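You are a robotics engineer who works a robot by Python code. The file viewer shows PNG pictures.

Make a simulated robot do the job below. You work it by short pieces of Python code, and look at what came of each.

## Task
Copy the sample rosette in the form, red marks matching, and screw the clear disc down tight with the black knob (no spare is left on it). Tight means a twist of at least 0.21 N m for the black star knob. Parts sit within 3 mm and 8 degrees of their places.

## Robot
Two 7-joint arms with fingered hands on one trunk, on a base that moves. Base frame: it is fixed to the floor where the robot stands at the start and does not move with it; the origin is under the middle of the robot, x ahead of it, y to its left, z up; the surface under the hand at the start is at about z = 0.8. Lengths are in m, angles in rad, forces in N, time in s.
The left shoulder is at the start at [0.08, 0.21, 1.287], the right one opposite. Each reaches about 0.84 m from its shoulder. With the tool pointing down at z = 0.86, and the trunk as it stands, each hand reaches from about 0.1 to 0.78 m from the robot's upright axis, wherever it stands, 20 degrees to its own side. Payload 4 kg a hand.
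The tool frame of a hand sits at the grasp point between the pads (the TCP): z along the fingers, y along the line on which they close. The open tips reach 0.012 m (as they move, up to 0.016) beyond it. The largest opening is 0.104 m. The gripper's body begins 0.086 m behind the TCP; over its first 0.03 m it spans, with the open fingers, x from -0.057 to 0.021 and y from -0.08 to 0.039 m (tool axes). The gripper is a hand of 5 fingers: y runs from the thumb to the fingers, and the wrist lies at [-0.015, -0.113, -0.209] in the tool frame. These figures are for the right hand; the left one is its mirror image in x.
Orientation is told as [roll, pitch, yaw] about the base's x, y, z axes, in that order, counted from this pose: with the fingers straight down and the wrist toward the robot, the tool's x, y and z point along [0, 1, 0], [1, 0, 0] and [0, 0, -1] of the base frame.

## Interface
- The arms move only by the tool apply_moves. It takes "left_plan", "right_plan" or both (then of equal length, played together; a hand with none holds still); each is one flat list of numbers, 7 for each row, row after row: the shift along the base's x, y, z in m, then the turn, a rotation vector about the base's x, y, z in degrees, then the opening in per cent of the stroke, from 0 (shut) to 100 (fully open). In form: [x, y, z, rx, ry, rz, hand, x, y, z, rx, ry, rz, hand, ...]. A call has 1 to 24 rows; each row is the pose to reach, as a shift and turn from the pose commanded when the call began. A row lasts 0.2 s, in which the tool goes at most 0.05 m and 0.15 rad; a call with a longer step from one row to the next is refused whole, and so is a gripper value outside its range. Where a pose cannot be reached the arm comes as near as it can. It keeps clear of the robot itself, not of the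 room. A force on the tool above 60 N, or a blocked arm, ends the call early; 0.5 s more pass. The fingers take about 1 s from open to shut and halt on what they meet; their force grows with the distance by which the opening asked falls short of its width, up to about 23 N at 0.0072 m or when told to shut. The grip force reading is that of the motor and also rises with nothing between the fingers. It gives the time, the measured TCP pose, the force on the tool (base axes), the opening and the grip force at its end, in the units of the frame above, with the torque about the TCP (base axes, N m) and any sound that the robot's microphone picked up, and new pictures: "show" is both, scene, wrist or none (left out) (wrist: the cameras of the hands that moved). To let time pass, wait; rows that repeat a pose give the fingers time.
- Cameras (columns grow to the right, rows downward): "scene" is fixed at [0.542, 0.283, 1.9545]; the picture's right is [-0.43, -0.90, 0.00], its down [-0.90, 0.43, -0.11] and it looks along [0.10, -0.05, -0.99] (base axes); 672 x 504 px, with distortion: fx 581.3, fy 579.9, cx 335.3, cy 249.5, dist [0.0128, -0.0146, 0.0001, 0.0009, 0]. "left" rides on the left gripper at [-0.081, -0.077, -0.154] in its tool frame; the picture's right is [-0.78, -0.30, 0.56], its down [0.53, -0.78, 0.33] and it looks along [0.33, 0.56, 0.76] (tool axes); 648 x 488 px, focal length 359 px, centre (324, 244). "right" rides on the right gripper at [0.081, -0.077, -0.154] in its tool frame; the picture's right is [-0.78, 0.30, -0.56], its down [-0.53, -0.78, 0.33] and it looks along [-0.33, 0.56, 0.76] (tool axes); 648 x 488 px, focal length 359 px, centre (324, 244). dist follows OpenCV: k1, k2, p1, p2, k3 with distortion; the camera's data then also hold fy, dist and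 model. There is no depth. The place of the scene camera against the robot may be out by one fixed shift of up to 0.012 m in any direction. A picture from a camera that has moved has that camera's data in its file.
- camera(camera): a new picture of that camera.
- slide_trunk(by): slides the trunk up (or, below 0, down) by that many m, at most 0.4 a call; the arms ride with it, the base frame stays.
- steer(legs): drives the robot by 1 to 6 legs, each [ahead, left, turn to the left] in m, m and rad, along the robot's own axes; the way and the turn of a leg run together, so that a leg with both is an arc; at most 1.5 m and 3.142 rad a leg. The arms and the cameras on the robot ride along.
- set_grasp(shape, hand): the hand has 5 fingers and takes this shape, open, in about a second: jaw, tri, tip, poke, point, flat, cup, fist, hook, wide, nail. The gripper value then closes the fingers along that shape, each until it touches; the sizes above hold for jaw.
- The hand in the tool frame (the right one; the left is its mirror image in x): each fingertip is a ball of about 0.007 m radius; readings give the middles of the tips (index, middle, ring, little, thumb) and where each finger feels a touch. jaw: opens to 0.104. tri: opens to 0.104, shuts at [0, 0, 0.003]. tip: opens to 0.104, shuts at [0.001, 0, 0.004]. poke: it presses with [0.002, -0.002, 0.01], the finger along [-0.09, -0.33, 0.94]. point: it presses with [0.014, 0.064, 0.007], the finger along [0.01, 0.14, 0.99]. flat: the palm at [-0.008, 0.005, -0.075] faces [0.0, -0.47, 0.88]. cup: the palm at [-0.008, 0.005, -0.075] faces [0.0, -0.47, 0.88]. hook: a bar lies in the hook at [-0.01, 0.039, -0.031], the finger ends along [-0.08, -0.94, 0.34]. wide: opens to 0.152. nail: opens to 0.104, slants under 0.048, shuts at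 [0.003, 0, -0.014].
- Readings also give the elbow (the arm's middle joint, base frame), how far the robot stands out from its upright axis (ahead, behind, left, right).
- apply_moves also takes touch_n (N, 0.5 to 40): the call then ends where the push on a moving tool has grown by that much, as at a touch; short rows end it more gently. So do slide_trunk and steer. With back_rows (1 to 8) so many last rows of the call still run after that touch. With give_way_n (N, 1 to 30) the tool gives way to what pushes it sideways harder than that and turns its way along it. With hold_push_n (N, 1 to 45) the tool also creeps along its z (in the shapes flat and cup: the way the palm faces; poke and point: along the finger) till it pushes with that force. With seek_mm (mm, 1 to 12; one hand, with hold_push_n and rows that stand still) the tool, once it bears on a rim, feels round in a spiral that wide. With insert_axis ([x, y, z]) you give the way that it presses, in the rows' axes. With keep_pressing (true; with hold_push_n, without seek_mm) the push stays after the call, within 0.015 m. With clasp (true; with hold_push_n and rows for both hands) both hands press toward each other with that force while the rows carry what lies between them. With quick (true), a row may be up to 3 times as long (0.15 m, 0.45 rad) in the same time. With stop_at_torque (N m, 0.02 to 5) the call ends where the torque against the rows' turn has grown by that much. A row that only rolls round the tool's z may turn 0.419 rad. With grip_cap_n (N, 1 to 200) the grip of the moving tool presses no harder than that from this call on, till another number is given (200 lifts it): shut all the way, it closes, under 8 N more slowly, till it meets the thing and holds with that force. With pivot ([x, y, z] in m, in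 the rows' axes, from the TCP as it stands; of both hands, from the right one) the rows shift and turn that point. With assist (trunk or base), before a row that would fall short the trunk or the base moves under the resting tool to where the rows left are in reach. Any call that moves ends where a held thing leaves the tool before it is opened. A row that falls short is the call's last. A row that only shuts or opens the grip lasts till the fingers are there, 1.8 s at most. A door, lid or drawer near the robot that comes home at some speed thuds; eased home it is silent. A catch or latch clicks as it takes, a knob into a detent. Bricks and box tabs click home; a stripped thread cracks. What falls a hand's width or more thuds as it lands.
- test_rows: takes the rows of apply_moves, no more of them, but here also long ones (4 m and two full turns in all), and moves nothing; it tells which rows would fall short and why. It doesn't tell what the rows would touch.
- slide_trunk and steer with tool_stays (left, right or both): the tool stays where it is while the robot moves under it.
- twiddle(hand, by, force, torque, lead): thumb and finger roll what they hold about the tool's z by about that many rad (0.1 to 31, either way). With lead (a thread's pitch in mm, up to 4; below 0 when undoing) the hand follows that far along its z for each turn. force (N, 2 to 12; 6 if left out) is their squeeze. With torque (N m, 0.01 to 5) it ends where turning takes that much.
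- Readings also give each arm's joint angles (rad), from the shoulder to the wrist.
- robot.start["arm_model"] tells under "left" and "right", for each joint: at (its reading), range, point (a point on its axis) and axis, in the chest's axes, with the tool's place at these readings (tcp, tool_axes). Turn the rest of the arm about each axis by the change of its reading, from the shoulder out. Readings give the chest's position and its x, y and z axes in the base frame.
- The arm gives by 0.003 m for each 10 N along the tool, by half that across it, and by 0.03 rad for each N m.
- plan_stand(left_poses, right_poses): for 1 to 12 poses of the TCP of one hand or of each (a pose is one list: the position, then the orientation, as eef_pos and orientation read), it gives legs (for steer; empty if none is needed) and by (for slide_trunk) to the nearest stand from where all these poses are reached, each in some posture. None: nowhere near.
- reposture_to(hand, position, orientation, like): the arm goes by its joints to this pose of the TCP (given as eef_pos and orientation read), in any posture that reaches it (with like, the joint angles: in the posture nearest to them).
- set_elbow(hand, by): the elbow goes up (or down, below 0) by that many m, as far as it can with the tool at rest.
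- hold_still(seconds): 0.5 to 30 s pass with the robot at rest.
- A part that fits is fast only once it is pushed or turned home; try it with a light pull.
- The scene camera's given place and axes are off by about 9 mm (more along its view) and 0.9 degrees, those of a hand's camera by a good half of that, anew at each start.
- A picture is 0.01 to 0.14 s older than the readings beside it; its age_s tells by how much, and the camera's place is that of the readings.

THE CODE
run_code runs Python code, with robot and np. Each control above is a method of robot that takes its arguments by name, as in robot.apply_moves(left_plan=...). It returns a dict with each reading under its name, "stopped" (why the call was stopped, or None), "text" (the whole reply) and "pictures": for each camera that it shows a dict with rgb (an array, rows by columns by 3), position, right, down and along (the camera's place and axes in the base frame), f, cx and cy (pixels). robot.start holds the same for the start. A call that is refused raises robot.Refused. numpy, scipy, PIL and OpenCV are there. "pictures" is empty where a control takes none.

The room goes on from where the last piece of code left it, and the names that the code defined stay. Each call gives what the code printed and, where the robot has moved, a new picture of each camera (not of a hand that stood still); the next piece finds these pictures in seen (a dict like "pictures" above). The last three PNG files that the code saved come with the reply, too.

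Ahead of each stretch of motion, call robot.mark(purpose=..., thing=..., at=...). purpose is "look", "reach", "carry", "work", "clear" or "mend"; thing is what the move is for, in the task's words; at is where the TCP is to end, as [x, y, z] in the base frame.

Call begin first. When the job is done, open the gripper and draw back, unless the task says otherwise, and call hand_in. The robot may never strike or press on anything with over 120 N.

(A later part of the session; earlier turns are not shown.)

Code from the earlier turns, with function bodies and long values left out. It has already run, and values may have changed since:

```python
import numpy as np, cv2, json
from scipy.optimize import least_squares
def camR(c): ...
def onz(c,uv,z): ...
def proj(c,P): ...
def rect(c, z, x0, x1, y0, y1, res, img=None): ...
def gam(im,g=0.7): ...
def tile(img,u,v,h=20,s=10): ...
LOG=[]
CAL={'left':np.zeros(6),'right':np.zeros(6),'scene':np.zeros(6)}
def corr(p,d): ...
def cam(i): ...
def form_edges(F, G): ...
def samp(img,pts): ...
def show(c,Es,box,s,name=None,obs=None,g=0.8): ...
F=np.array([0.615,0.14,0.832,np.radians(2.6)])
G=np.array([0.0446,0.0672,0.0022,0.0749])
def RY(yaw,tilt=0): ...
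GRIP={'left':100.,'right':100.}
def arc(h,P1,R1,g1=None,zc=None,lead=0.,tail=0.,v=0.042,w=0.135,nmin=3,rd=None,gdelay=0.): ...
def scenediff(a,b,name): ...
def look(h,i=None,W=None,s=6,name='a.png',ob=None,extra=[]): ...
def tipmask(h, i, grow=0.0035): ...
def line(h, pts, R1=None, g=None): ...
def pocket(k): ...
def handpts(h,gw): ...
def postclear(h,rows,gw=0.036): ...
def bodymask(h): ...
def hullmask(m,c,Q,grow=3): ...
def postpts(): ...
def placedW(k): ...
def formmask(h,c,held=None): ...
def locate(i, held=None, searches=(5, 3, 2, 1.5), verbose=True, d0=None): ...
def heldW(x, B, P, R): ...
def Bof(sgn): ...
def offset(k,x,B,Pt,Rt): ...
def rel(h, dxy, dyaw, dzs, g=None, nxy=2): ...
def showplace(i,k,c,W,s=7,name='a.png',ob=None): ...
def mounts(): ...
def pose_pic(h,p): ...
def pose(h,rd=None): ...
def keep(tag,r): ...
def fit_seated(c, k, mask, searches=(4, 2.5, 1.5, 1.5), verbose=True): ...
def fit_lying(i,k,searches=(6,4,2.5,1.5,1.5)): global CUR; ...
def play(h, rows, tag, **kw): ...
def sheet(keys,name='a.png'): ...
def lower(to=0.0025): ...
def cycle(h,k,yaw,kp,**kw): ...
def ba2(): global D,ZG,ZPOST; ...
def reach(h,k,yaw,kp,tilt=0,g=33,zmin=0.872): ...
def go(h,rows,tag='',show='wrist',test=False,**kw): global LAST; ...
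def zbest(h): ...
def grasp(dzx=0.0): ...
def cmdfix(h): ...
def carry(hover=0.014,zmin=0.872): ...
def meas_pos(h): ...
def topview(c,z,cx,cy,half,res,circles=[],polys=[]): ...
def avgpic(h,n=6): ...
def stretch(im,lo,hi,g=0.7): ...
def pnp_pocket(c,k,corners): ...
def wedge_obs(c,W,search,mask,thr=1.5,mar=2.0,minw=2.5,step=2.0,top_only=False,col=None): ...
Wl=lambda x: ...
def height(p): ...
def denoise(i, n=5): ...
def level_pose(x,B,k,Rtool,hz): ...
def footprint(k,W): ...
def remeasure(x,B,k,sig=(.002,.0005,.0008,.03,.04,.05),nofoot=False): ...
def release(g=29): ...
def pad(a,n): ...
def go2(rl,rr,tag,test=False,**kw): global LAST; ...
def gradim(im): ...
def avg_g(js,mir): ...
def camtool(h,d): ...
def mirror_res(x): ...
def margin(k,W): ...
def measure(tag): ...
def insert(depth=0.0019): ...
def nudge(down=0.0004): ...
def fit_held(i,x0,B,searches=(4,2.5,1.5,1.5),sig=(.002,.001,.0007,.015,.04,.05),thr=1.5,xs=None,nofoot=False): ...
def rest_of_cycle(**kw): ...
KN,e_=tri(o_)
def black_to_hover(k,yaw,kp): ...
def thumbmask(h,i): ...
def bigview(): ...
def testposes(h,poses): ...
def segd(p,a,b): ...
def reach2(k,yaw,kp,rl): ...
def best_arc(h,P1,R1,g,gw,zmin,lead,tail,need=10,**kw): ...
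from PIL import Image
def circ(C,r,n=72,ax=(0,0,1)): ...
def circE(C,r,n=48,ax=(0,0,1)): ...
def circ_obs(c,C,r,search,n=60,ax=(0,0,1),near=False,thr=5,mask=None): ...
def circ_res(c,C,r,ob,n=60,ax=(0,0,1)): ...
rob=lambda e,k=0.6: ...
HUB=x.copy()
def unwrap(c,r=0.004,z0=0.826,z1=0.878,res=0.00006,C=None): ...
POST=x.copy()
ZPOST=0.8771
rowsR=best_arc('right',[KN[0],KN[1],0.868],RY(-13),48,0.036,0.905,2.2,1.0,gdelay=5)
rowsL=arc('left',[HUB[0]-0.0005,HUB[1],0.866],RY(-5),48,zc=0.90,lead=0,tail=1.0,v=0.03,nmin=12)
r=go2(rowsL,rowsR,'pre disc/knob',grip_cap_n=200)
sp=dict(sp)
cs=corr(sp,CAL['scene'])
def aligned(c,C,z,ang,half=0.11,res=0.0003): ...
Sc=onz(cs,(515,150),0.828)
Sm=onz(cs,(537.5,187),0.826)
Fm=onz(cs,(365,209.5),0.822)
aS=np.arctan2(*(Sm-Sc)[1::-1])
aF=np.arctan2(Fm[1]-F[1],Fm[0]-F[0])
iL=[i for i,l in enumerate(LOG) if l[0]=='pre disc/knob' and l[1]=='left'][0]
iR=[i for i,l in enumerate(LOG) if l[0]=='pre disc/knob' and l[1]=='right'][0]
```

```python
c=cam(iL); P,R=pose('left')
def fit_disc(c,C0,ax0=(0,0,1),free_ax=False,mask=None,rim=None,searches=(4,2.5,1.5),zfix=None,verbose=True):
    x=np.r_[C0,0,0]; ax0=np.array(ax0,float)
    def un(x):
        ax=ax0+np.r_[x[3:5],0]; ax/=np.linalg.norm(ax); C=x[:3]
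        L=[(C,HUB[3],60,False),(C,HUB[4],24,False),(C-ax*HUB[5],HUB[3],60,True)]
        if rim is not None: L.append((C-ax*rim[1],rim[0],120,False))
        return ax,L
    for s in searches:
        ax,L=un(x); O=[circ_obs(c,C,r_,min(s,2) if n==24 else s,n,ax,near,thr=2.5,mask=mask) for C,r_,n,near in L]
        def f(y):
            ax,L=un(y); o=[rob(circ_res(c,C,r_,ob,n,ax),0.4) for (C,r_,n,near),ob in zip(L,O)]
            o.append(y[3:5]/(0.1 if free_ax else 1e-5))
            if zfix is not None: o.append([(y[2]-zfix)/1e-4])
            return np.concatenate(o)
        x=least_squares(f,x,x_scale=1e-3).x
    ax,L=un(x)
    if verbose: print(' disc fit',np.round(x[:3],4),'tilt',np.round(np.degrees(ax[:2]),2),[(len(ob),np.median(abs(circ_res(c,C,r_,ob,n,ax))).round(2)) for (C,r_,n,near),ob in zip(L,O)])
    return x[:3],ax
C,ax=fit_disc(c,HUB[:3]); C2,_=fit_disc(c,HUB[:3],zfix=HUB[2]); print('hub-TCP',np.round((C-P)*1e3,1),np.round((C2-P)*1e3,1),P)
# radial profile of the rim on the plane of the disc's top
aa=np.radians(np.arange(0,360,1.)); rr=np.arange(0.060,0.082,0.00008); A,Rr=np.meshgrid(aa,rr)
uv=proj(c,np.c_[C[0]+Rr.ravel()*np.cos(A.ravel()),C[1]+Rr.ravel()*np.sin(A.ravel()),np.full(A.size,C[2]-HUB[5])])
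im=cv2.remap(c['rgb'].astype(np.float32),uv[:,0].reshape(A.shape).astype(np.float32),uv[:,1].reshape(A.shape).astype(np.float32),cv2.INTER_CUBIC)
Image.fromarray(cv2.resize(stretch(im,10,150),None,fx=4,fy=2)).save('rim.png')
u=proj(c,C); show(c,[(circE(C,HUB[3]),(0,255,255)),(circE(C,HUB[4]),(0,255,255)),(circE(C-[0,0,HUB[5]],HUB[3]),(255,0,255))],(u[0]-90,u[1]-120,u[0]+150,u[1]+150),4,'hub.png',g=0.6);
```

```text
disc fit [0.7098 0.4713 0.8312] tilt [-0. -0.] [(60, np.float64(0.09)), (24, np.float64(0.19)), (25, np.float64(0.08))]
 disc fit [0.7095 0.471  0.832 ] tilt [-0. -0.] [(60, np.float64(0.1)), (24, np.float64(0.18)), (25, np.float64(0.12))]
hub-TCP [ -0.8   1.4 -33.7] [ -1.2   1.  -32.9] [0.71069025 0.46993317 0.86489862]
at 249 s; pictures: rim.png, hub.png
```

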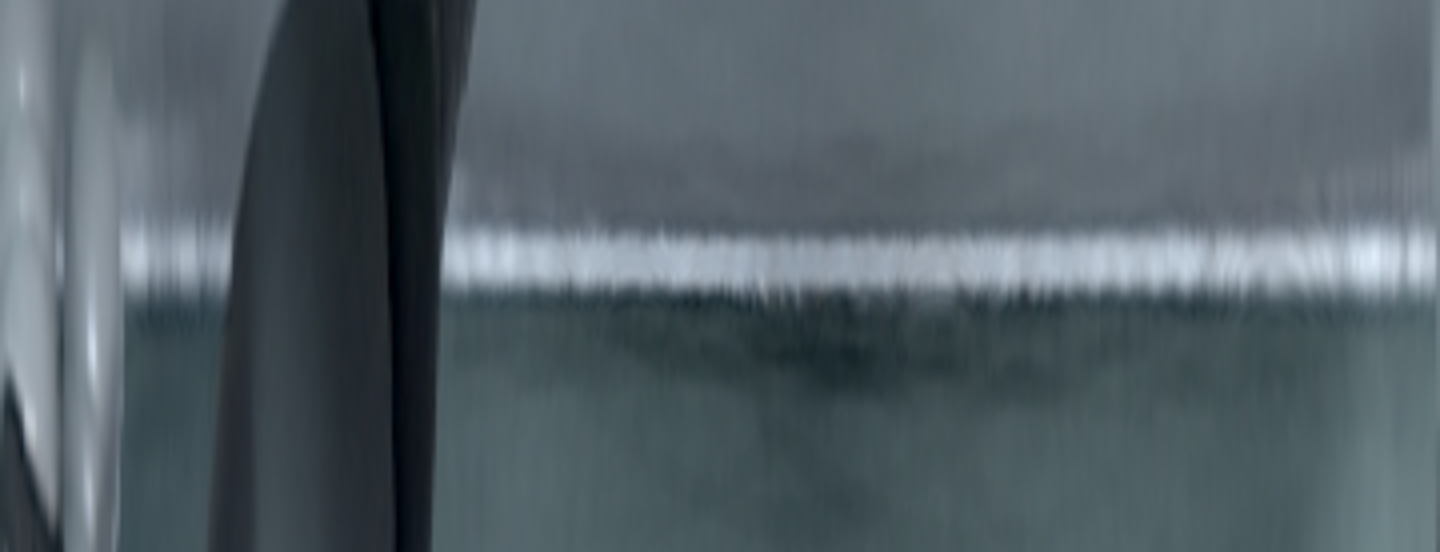

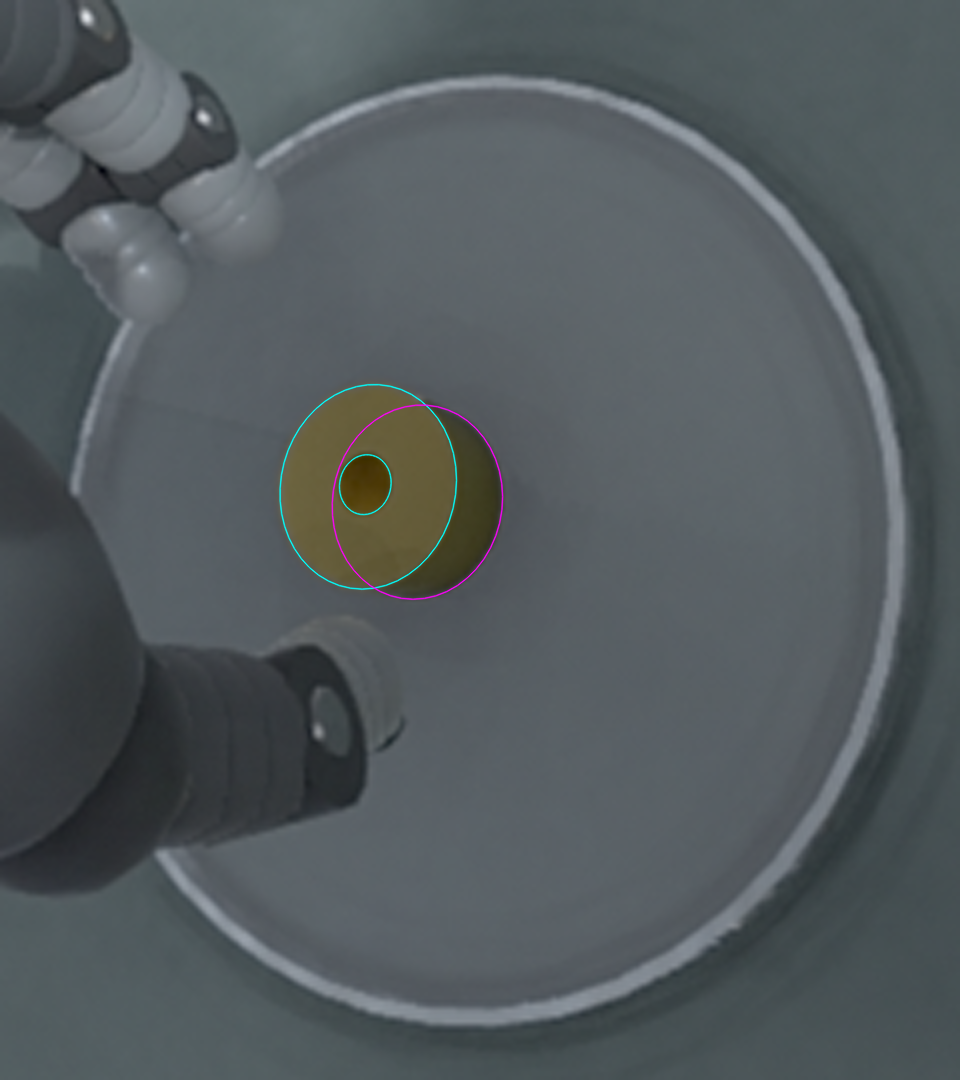

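```python
robot.mark(purpose='reach',thing='clear disc',at=[float(C[0]),float(C[1]),0.8305])
rows=rel('left',(-0.0013,0.0007),0,[-0.012,-0.025,-0.032,-0.0345],nxy=1); rows[:,6]=[46,44,42,42]
rows=np.vstack([rows,np.r_[rows[-1,:6],0]])
r=go('left',rows,'grip disc',grip_cap_n=18)
print({k:v for k,v in r.items() if k.startswith('left') and ('touch' in k or 'tips' in k or 'force' in k)})
i=len(LOG)-1; c=cam(i); P,R=pose('left'); C,ax=fit_disc(c,C,free_ax=True,rim=(0.0716,HUB[5])); print('hub in tool',np.round((C-P)@R*1e3,1))
u=proj(c,C); show(c,[(circE(C,HUB[3],ax=ax),(0,255,255)),(circE(C,HUB[4],ax=ax),(0,255,255)),(circE(C-ax*HUB[5],HUB[3],ax=ax),(255,0,255)),(circE(C-ax*HUB[5],0.0716,90,ax=ax),(255,0,255))],(u[0]-110,u[1]-140,u[0]+180,u[1]+170),3,'hub.png',g=0.6);
```

```text
left t 251.5 stop None pos [0.7086, 0.473, 0.8306] ori [ 0.   0.1 -5.1] F [0.6, 0.7, 0.3] w 0.0229 gf 13.4
{'left_contact_force': [0.6, 0.7, 0.3], 'left_finger_force': 13.4, 'left_fingertips': [[-0.009, 0.0173, 0.0036], [0.0081, 0.0168, 0.0039], [0.0246, -0.0074, -0.0601], [0.0357, -0.0071, -0.0664], [-0.0005, -0.0203, 0.0017]], 'left_touch': [[-0.0067, 0.0118, 0.0038], [0.0074, 0.0123, 0.0034], None, None, [-0.0002, -0.015, 0.0021]]}
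 disc fit [0.7092 0.4736 0.8284] tilt [-0.88  0.28] [(57, np.float64(0.45)), (24, np.float64(0.31)), (20, np.float64(1.23)), (94, np.float64(0.2))]
hub in tool [2.7 1.1 2.6]
at 251 s; pictures: scene, left, hub.png
```

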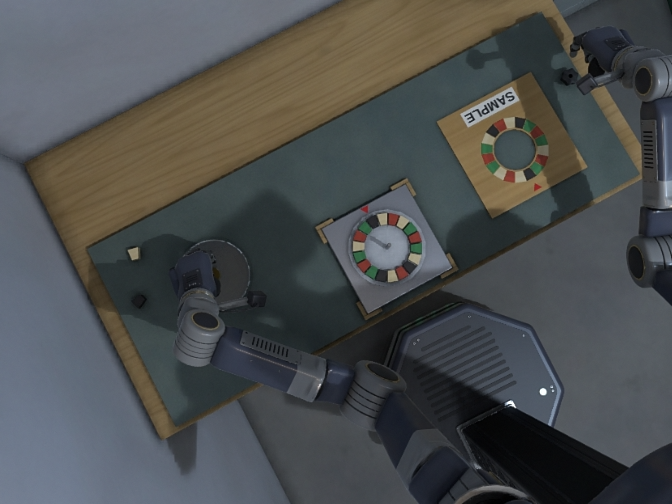

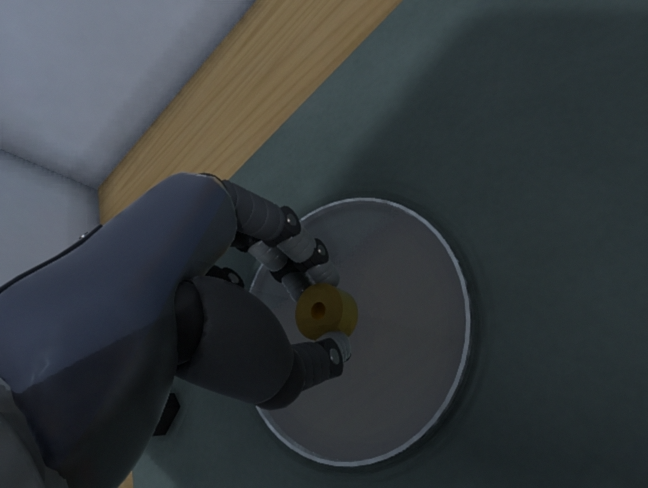

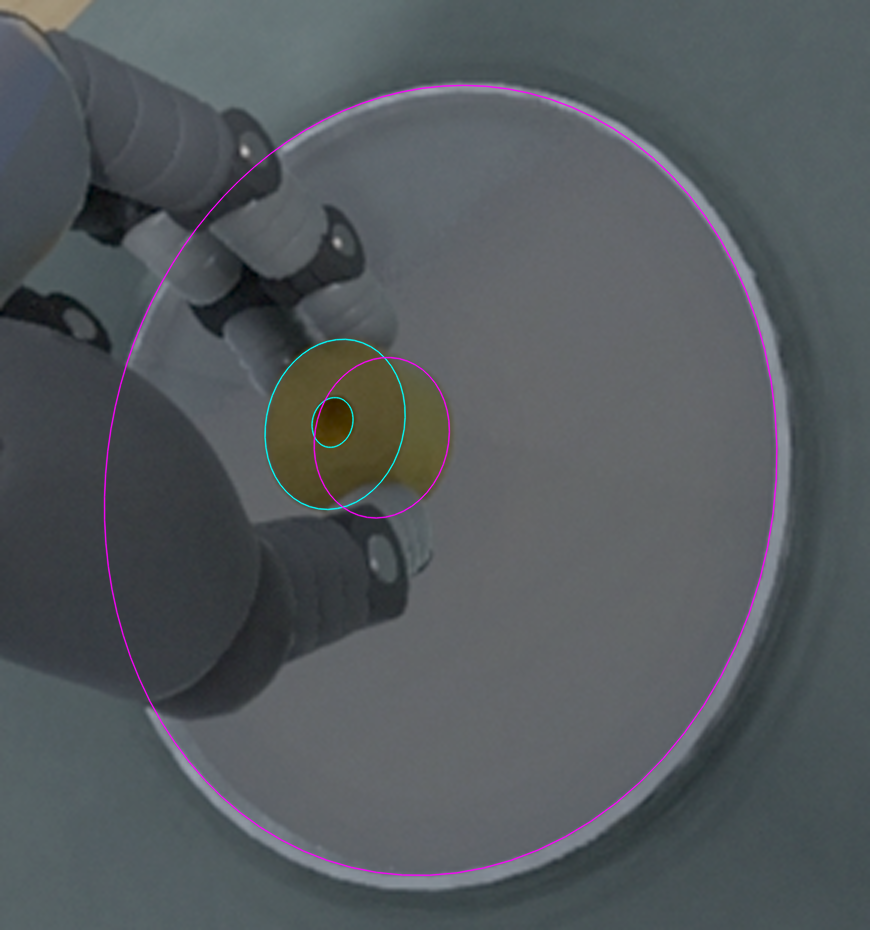

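```python
RRIM=0.07045
def ridge_obs(c,C,r,search,n,ax,mask=None,thr=6):
    img=cv2.GaussianBlur(c['rgb'].astype(np.float32),(0,0),0.6); Q=circ(C,r,n,ax); uv=proj(c,Q); t=np.roll(uv,-1,0)-np.roll(uv,1,0); t/=np.linalg.norm(t,axis=1,keepdims=True); nn=np.c_[t[:,1],-t[:,0]]
    wd=abs(((proj(c,circ(C,r+0.00115,n,ax))-uv)*nn).sum(1)); out=[]; H,W=img.shape[:2]
    for j in range(n):
        m=uv[j]
        if not(10<m[0]<W-11 and 10<m[1]<H-11) or (mask is not None and mask[int(round(m[1])),int(round(m[0]))]): continue
        ss=np.arange(-search,search+.01,0.1); I=lambda s:samp(img,m+s[:,None,None]*nn[j]+np.array([-1,0,1])[None,:,None]*t[j]).mean((1,2))
        w=max(wd[j],0.9); g1=I(ss-w+.5)-I(ss-w-.5); g2=I(ss+w-.5)-I(ss+w+.5); g=np.sqrt(np.clip(g1,0,None)*np.clip(g2,0,None)); k=np.argmax(g)
        if g[k]>thr and 0<k<len(ss)-1: out.append((j,*(m+ss[k]*nn[j]),*nn[j]))
    return np.array(out).reshape(-1,5)
def fit_disc2(c,C0,ax0=(0,0,1),mask=None,searches=(5,3,1.5,1.2),verbose=True,userim=True):
    x=np.r_[C0,0,0]; ax0=np.array(ax0,float)
    def un(x):
        ax=ax0+np.r_[x[3:5],0]; ax/=np.linalg.norm(ax); C=x[:3]
        return ax,[(C,HUB[3],60,False),(C,HUB[4],24,False),(C-ax*HUB[5],HUB[3],60,True),(C-ax*HUB[5],RRIM,120,None)]
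    for s in searches:
        ax,L=un(x); O=[ridge_obs(c,C,r_,s+1,n,ax,mask,3) if near is None else circ_obs(c,C,r_,min(s,2) if n==24 else s,n,ax,near,thr=2.5,mask=mask) for C,r_,n,near in L]
        def f(y):
            ax,L=un(y); return np.concatenate([rob(circ_res(c,C,r_,ob,n,ax),max(0.4,s/4)) for (C,r_,n,near),ob in zip(L,O)]+[y[3:5]/0.1])
        x=least_squares(f,x,x_scale=1e-3).x
    ax,L=un(x)
    if verbose: print(' disc fit',np.round(x[:3],4),'tilt',np.round(np.degrees(ax[:2]),2),[(len(ob),float(np.median(abs(circ_res(c,C,r_,ob,n,ax))).round(2))) for (C,r_,n,near),ob in zip(L,O) if len(ob)])
    return x[:3],ax
def discE(C,ax): return [(circE(C,HUB[3],ax=ax),(0,255,255)),(circE(C,HUB[4],ax=ax),(0,255,255)),(circE(C-ax*HUB[5],HUB[3],ax=ax),(255,0,255)),(circE(C-ax*HUB[5],RRIM,90,ax=ax),(255,0,255))]
fit_disc2(cam(iL),np.array([0.7098,0.4713,0.8312]),mask=bodymask('left')>0)
denoise(i,4); c=cam(i); C,ax=fit_disc2(c,P+R@[0,0,-0.001],mask=bodymask('left')>0); DT=(C-P)@R; AT=ax@R; print('hub in tool',np.round(DT*1e3,1),AT)
u=proj(c,C); show(c,discE(C,ax),(u[0]-110,u[1]-140,u[0]+180,u[1]+170),3,'hub.png',g=0.6);
```

```text
disc fit [0.7098 0.4713 0.8312] tilt [-0.    0.15] [(29, 0.1), (6, 0.09), (25, 0.12), (83, 0.1)]
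 disc fit [0.707  0.4716 0.8319] tilt [-0.09 -0.08] [(14, 0.08), (81, 0.1)]
hub in tool [ 0.6 -0.9 -0.9] [-0.00042122 -0.00267486 -0.99999633]
at 251 s; pictures: hub.png
```

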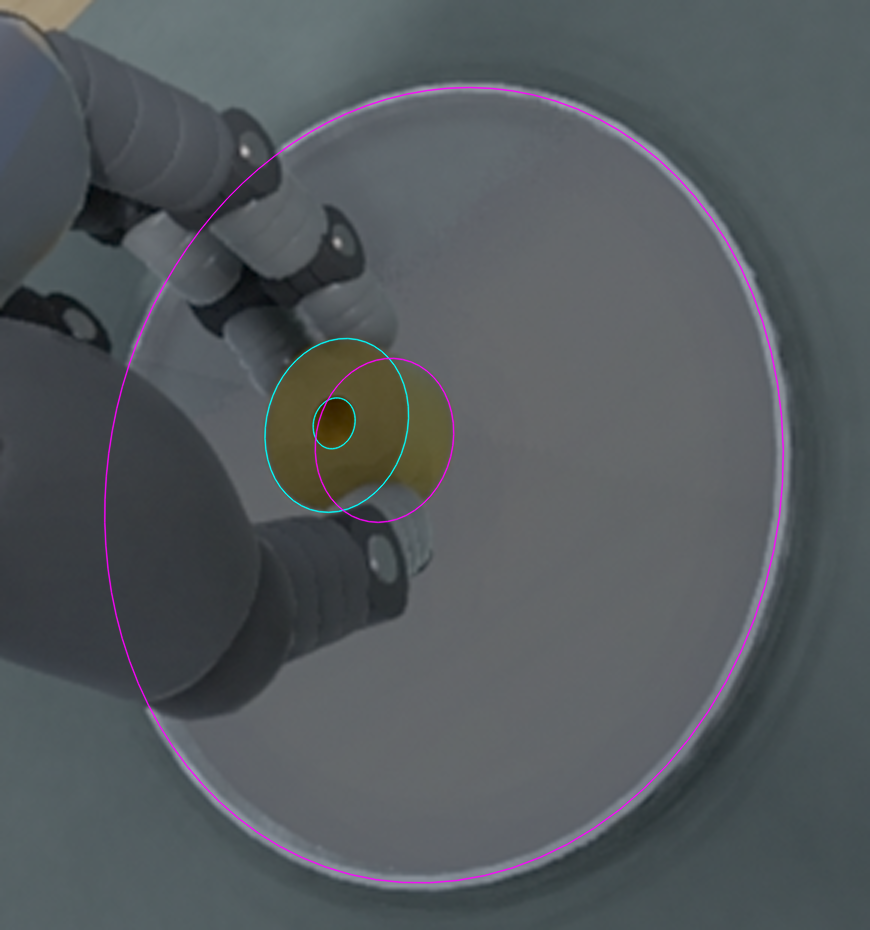

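```python
R1=RY(-25); tgt=np.array([POST[0],POST[1],ZPOST+0.009+0.020])-R1@DT; print(tgt)
robot.mark(purpose='carry',thing='clear disc',at=[float(POST[0]),float(POST[1]),0.857])
rows=arc('left',tgt,R1,0,zc=0.916,lead=1.5,tail=0.5,v=0.036,nmin=14); print(np.round(rows[:,:3],3).tolist())
r=play('left',rows,'hover disc')
print({k:v for k,v in r.items() if k.startswith('left') and ('touch' in k or 'tips' in k or 'force' in k)})
```

```text
[0.60956683 0.14166994 0.90516217]
[[0.0, 0.0, 0.014], [-0.0, -0.001, 0.045], [-0.003, -0.012, 0.075], [-0.01, -0.032, 0.085], [-0.019, -0.063, 0.085], [-0.029, -0.097, 0.085], [-0.039, -0.131, 0.085], [-0.049, -0.165, 0.085], [-0.059, -0.198, 0.085], [-0.069, -0.232, 0.085], [-0.079, -0.266, 0.085], [-0.089, -0.297, 0.085], [-0.095, -0.318, 0.084], [-0.098, -0.328, 0.078], [-0.098, -0.329, 0.074]]
left t 255.5 stop None pos [0.6082, 0.1449, 0.9053] ori [  0.1   0.2 -24.6] F [0.6, -1.1, -1.7] w 0.0192 gf 18.2
{'left_contact_force': [0.6, -1.1, -1.7], 'left_finger_force': 18.2, 'left_fingertips': [[-0.0093, 0.0156, 0.0042], [0.0074, 0.0155, 0.0044], [0.0261, -0.0033, -0.0667], [0.0369, -0.0051, -0.0706], [-0.0008, -0.02, 0.0032]], 'left_touch': [[-0.0054, 0.0121, 0.0037], [0.0074, 0.0116, 0.004], None, None, [0.0, -0.0147, 0.0025]]}
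at 256 s; pictures: scene, left
```

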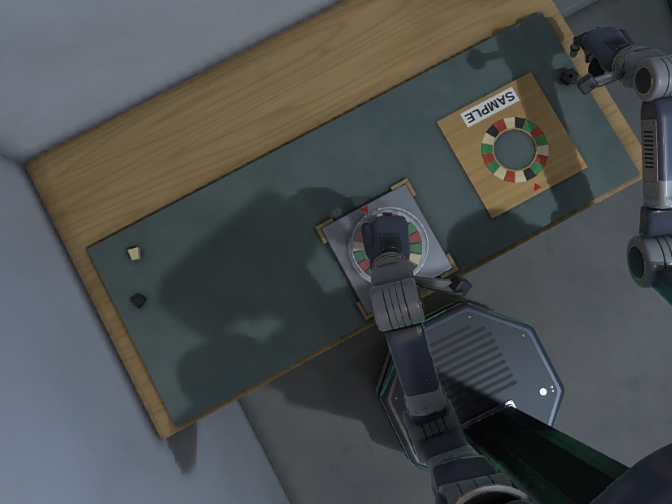

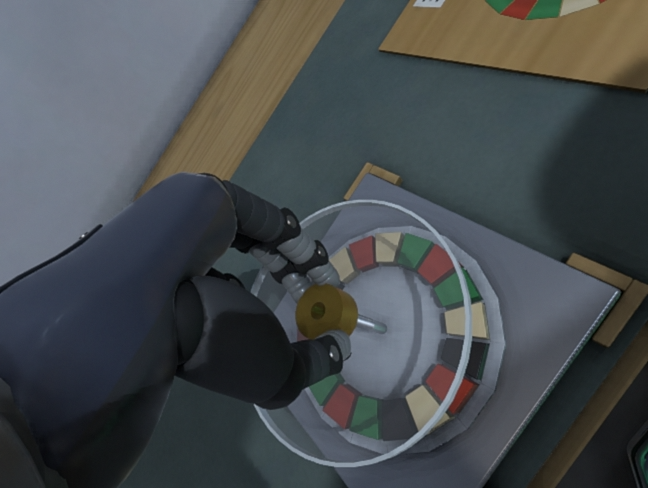

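```python
print(G)
i=len(LOG)-1; denoise(i,5); c=cam(i); P,R=pose('left')
C,ax=fit_disc2(c,P+R@DT,R@AT,mask=bodymask('left')>0); print('hub in tool',np.round((C-P)@R*1e3,1))
hubpts=np.vstack([circ(C,HUB[3]),circ(C-ax*0.02,HUB[3])])
ct,Pt,Rt,ob,d=locate(i,hubpts)
Ct,axt=fit_disc2(ct,Pt+Rt@((C-P)@R),ax,mask=bodymask('left')>0); B=Ct-axt*0.020
print('hole bottom - post top mm',np.round((B-POST[:3])*1e3,2),'tilt',np.degrees(axt[:2]))
show(ct,discE(Ct,axt)+[(form_edges(F,G),(255,255,0)),(circE(POST[:3],0.003),(0,255,0)),(circE([POST[0],POST[1],F[2]],0.004),(0,255,0)),(circE([POST[0],POST[1],0.848],0.004),(0,255,0))],(230,150,648,488),3,'hub.png',ob);
```

```text
[0.0446338  0.06740585 0.00203576 0.0750973 ]
 disc fit [0.6085 0.1448 0.9062] tilt [ 0.74 -0.94] [(14, 0.36), (81, 0.19)]
hub in tool [ 0.7 -0.9 -0.4]
 form fit n 128 med 0.1 inl 0.98 tool seen-read mm [-0.5 -0.7 -0.5] deg [-0.11  0.02 -0.02]
 disc fit [0.608  0.144  0.9057] tilt [ 0.76 -0.82] [(14, 0.36), (81, 0.18)]
hole bottom - post top mm [-1.23  1.74  8.6 ] tilt [ 0.75874145 -0.82137948]
at 256 s; pictures: hub.png
```

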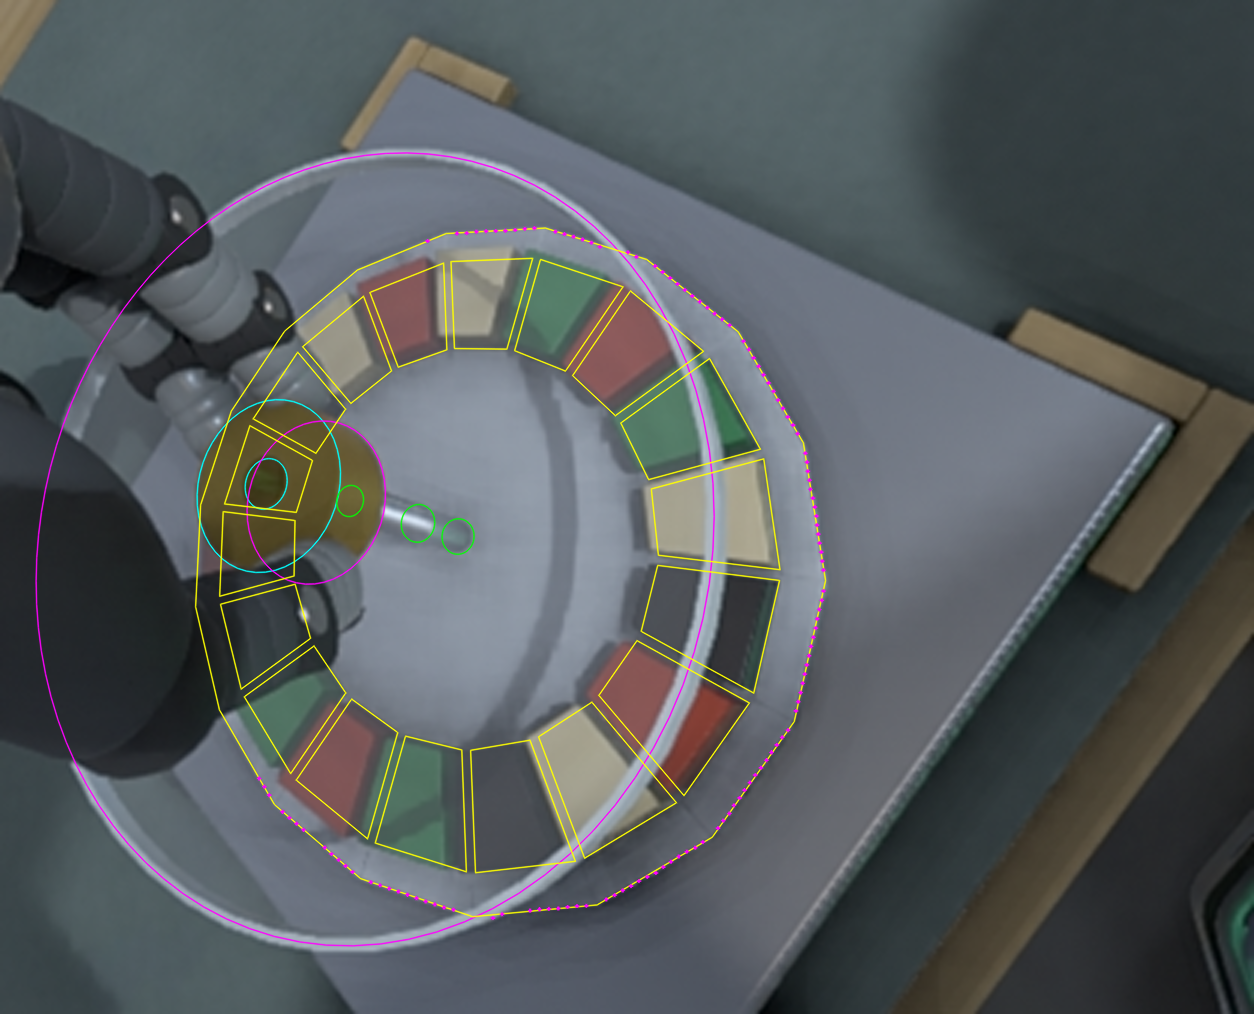

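```python
def disc_state(i=None,n=4,pic=True):
    global DT,AT
    i=len(LOG)-1 if i is None else i; denoise(i,n); c=cam(i); P,R=pose('left',LOG[i][3]); bm=bodymask('left')>0
    C,ax=fit_disc2(c,P+R@DT,R@AT,mask=bm,verbose=False); DT=(C-P)@R; AT=ax@R
    ct,Pt,Rt,ob,d=locate(i,np.vstack([circ(C,HUB[3]),circ(C-ax*0.02,HUB[3])]))
    Ct,axt=fit_disc2(ct,Pt+Rt@DT,Rt@AT,mask=bm); B=Ct-axt*0.020
    print('hub in tool',np.round(DT*1e3,1),'| hole bottom - post top mm',np.round((B-POST[:3])*1e3,2),'top',np.round((Ct-POST[:3])*1e3,2),'tilt',np.round(np.degrees(axt[:2]),2))
    if pic: show(ct,discE(Ct,axt),(230,150,560,488),3,'hub.png',ob)
    return Ct,axt,B
dxy=(POST[:2]-Ct[:2]); rv=np.degrees([axt[1],-axt[0],0])
rows=np.array([np.r_[dxy,dz,rv,0] for dz in (-0.003,-0.0062)])
r=go('left',rows,'low disc'); Ct,axt,B=disc_state()
```

```text
left t 256.3 stop None pos [0.6105, 0.1427, 0.899] ori [ -0.4  -1.1 -24.9] F [1.0, -0.1, -1.4] w 0.0192 gf 18.0
 form fit n 134 med 0.09 inl 0.99 tool seen-read mm [ 1.  -0.4 -0.8] deg [-0.11 -0.06 -0.03]
 disc fit [0.6098 0.1422 0.8999] tilt [-0.14  0.16] [(13, 0.31), (81, 0.13)]
hub in tool [ 0.8 -0.8 -0.4] | hole bottom - post top mm [ 0.82 -0.46  2.82] top [ 0.78 -0.41 22.82] tilt [-0.14  0.16]
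at 256 s; pictures: scene, left, hub.png
```

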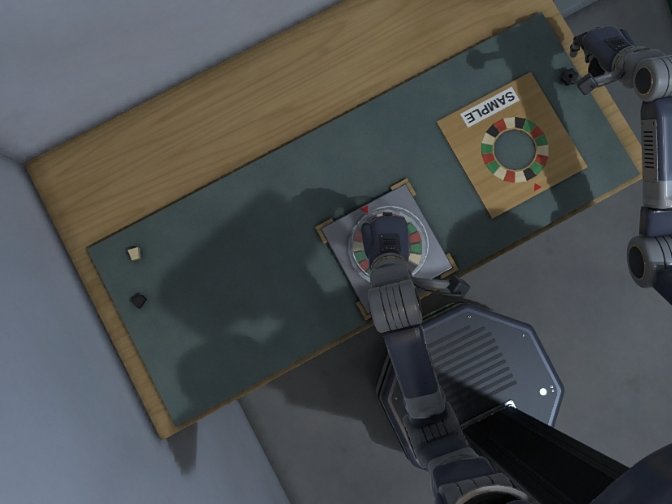

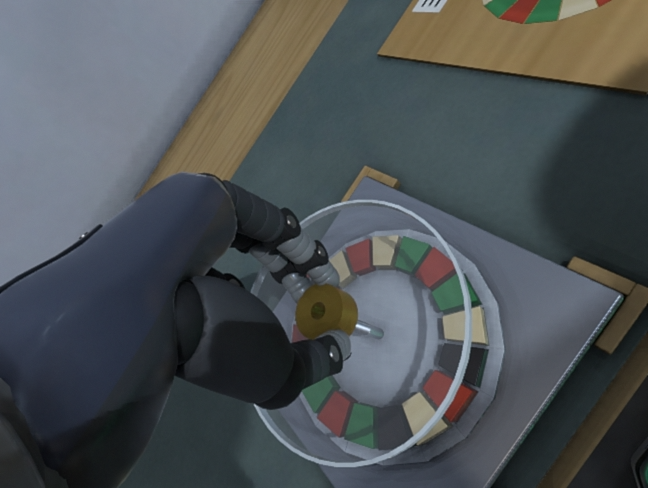

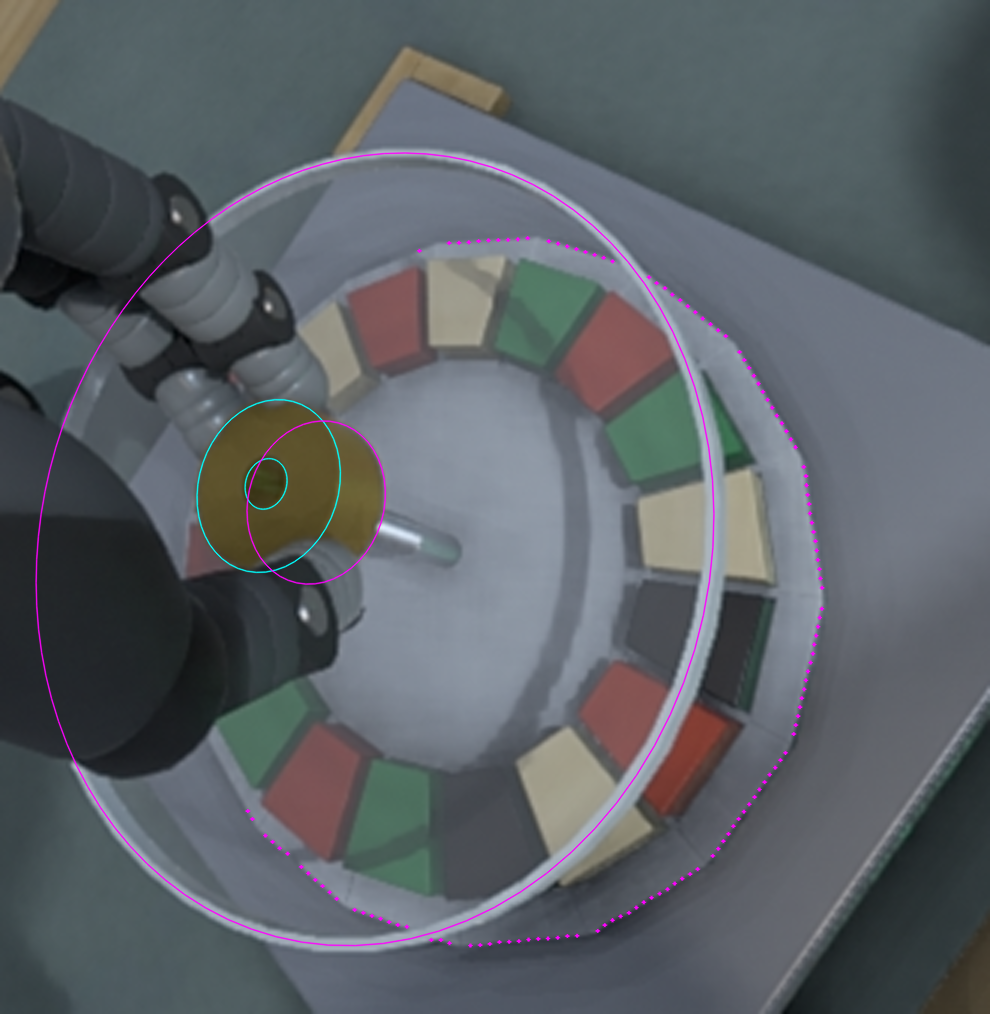

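```python
rows=rel('left',(-0.0006,0.00035),0,[-0.001,-0.003,-0.005,-0.008,-0.013,-0.018,-0.023,-0.028,-0.033,-0.038,-0.041,-0.0425,-0.0435,-0.0445],nxy=1)
r=go('left',rows,'in disc',touch_n=5); print(r['text'][:400]); Ct,axt,B=disc_state(); print('disc bottom z',B[2])
```

```text
left t 259.3 stop None pos [0.6098, 0.1428, 0.8567] ori [ -0.4  -1.1 -24.9] F [-0.4, 0.5, -0.1] w 0.0188 gf 18.4
t: 259.3
left_eef_pos: [0.6098, 0.1428, 0.8567]
left_orientation: [-0.007, -0.019, -0.434]
left_contact_force: [-0.4, 0.5, -0.1]
left_ft_torque: [0.0, 0.02, -0.03]
left_grip_width: 0.0188
left_finger_force: 18.4
left_shape: tri
left_fingertips: [[-0.0093, 0.0156, 0.0042], [0.0074, 0.0155, 0.0044], [0.0261, -0.0033, -0.0667], [0.0369, -0.0051, -0.0706], [-0.0008, -0.02, 0.0032]]
left_touch: [[-0.00
 form fit n 141 med 0.1 inl 0.96 tool seen-read mm [ 0.7  0.1 -0.6] deg [-0.11 -0.07  0.  ]
 disc fit [0.6098 0.1422 0.8574] tilt [0.09 0.22] [(13, 0.06), (81, 0.1)]
hub in tool [ 1.1 -0.7 -0.5] | hole bottom - post top mm [  0.77  -0.51 -39.69] top [  0.8   -0.43 -19.69] tilt [0.09 0.22]
disc bottom z 0.8373977952188891
at 259 s; pictures: scene, left, hub.png
```

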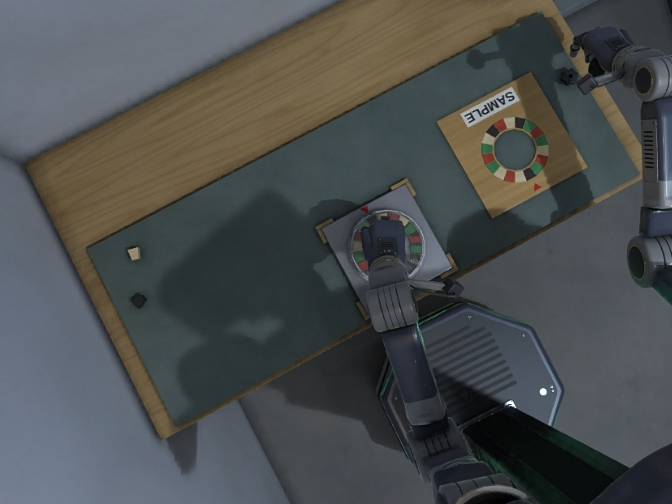

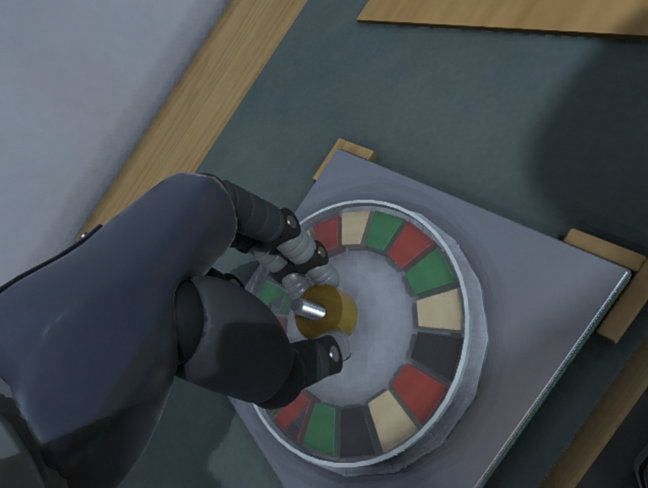

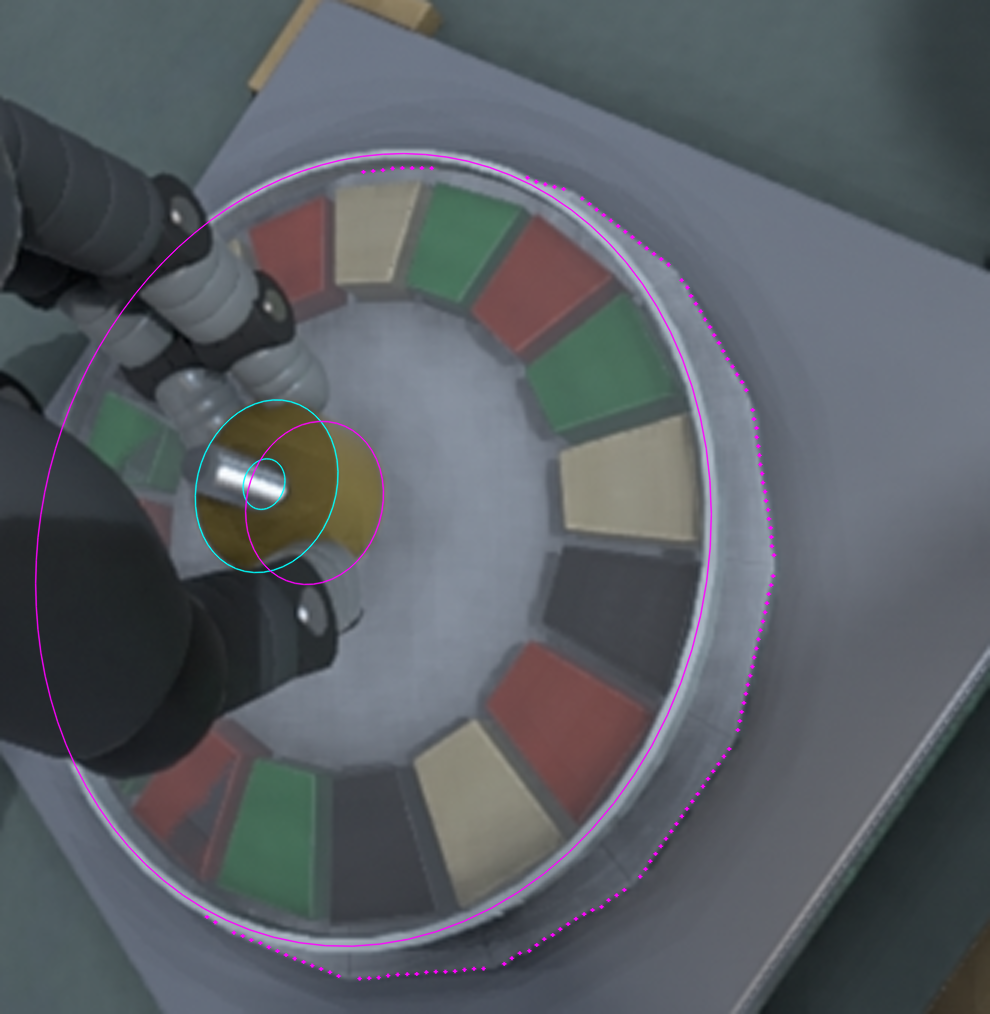

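```python
kv=[]
for j,l in enumerate(LOG):
    if l[1]!='right': continue
    c=cam(j); q=(KN-c['position'])@camR(c).T
    if q[2]<=0: continue
    u=proj(c,KN)
    if 15<u[0]<632 and 15<u[1]<472: kv.append((round(float(np.linalg.norm(q)),3),j,l[0]))
kv.sort(); print(kv)
ts=[]
for d_,j,t in kv[:10]:
    u=proj(cam(j),KN-[0,0,.008]); h_=int(max(16,11/d_)); im=cv2.resize(stretch(tile(LOG[j][2]['rgb'].astype(np.float32),u[0],u[1],h_,6),3,110),(320,320)).copy(); cv2.putText(im,str(j),(3,15),0,0.5,(255,255,0)); ts.append(im)
while len(ts)%5: ts.append(np.zeros_like(ts[0]))
Image.fromarray(np.vstack([np.hstack(ts[k:k+5]) for k in range(0,len(ts),5)])).save('knob.png')
c=cam(iR); Image.fromarray(stretch(rect(c,0.833,KN[0]-0.03,KN[0]+0.03,KN[1]-0.03,KN[1]+0.03,0.00006),5,110)).save('ktop.png')
```

```text
[(0.222, 133, 'pre disc/knob'), (0.231, 108, 'grip K1'), (0.248, 107, 'pre K1'), (0.309, 95, 'grip G2'), (0.323, 93, 'pre G2'), (0.323, 94, 'pre G2'), (0.45, 7, 'low'), (0.497, 121, 'grip C2'), (0.501, 5, 'steer'), (0.504, 120, 'pre C2'), (0.559, 1, 'start'), (0.611, 123, 'low C2'), (0.611, 124, 'in C2'), (0.611, 125, 'in C2'), (0.611, 126, 'open C2'), (0.612, 122, 'hover C2'), (0.685, 117, 'low K2'), (0.685, 118, 'in K2'), (0.685, 119, 'open K2'), (0.688, 116, 'hover K2')]
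at 259 s; pictures: knob.png, ktop.png
```

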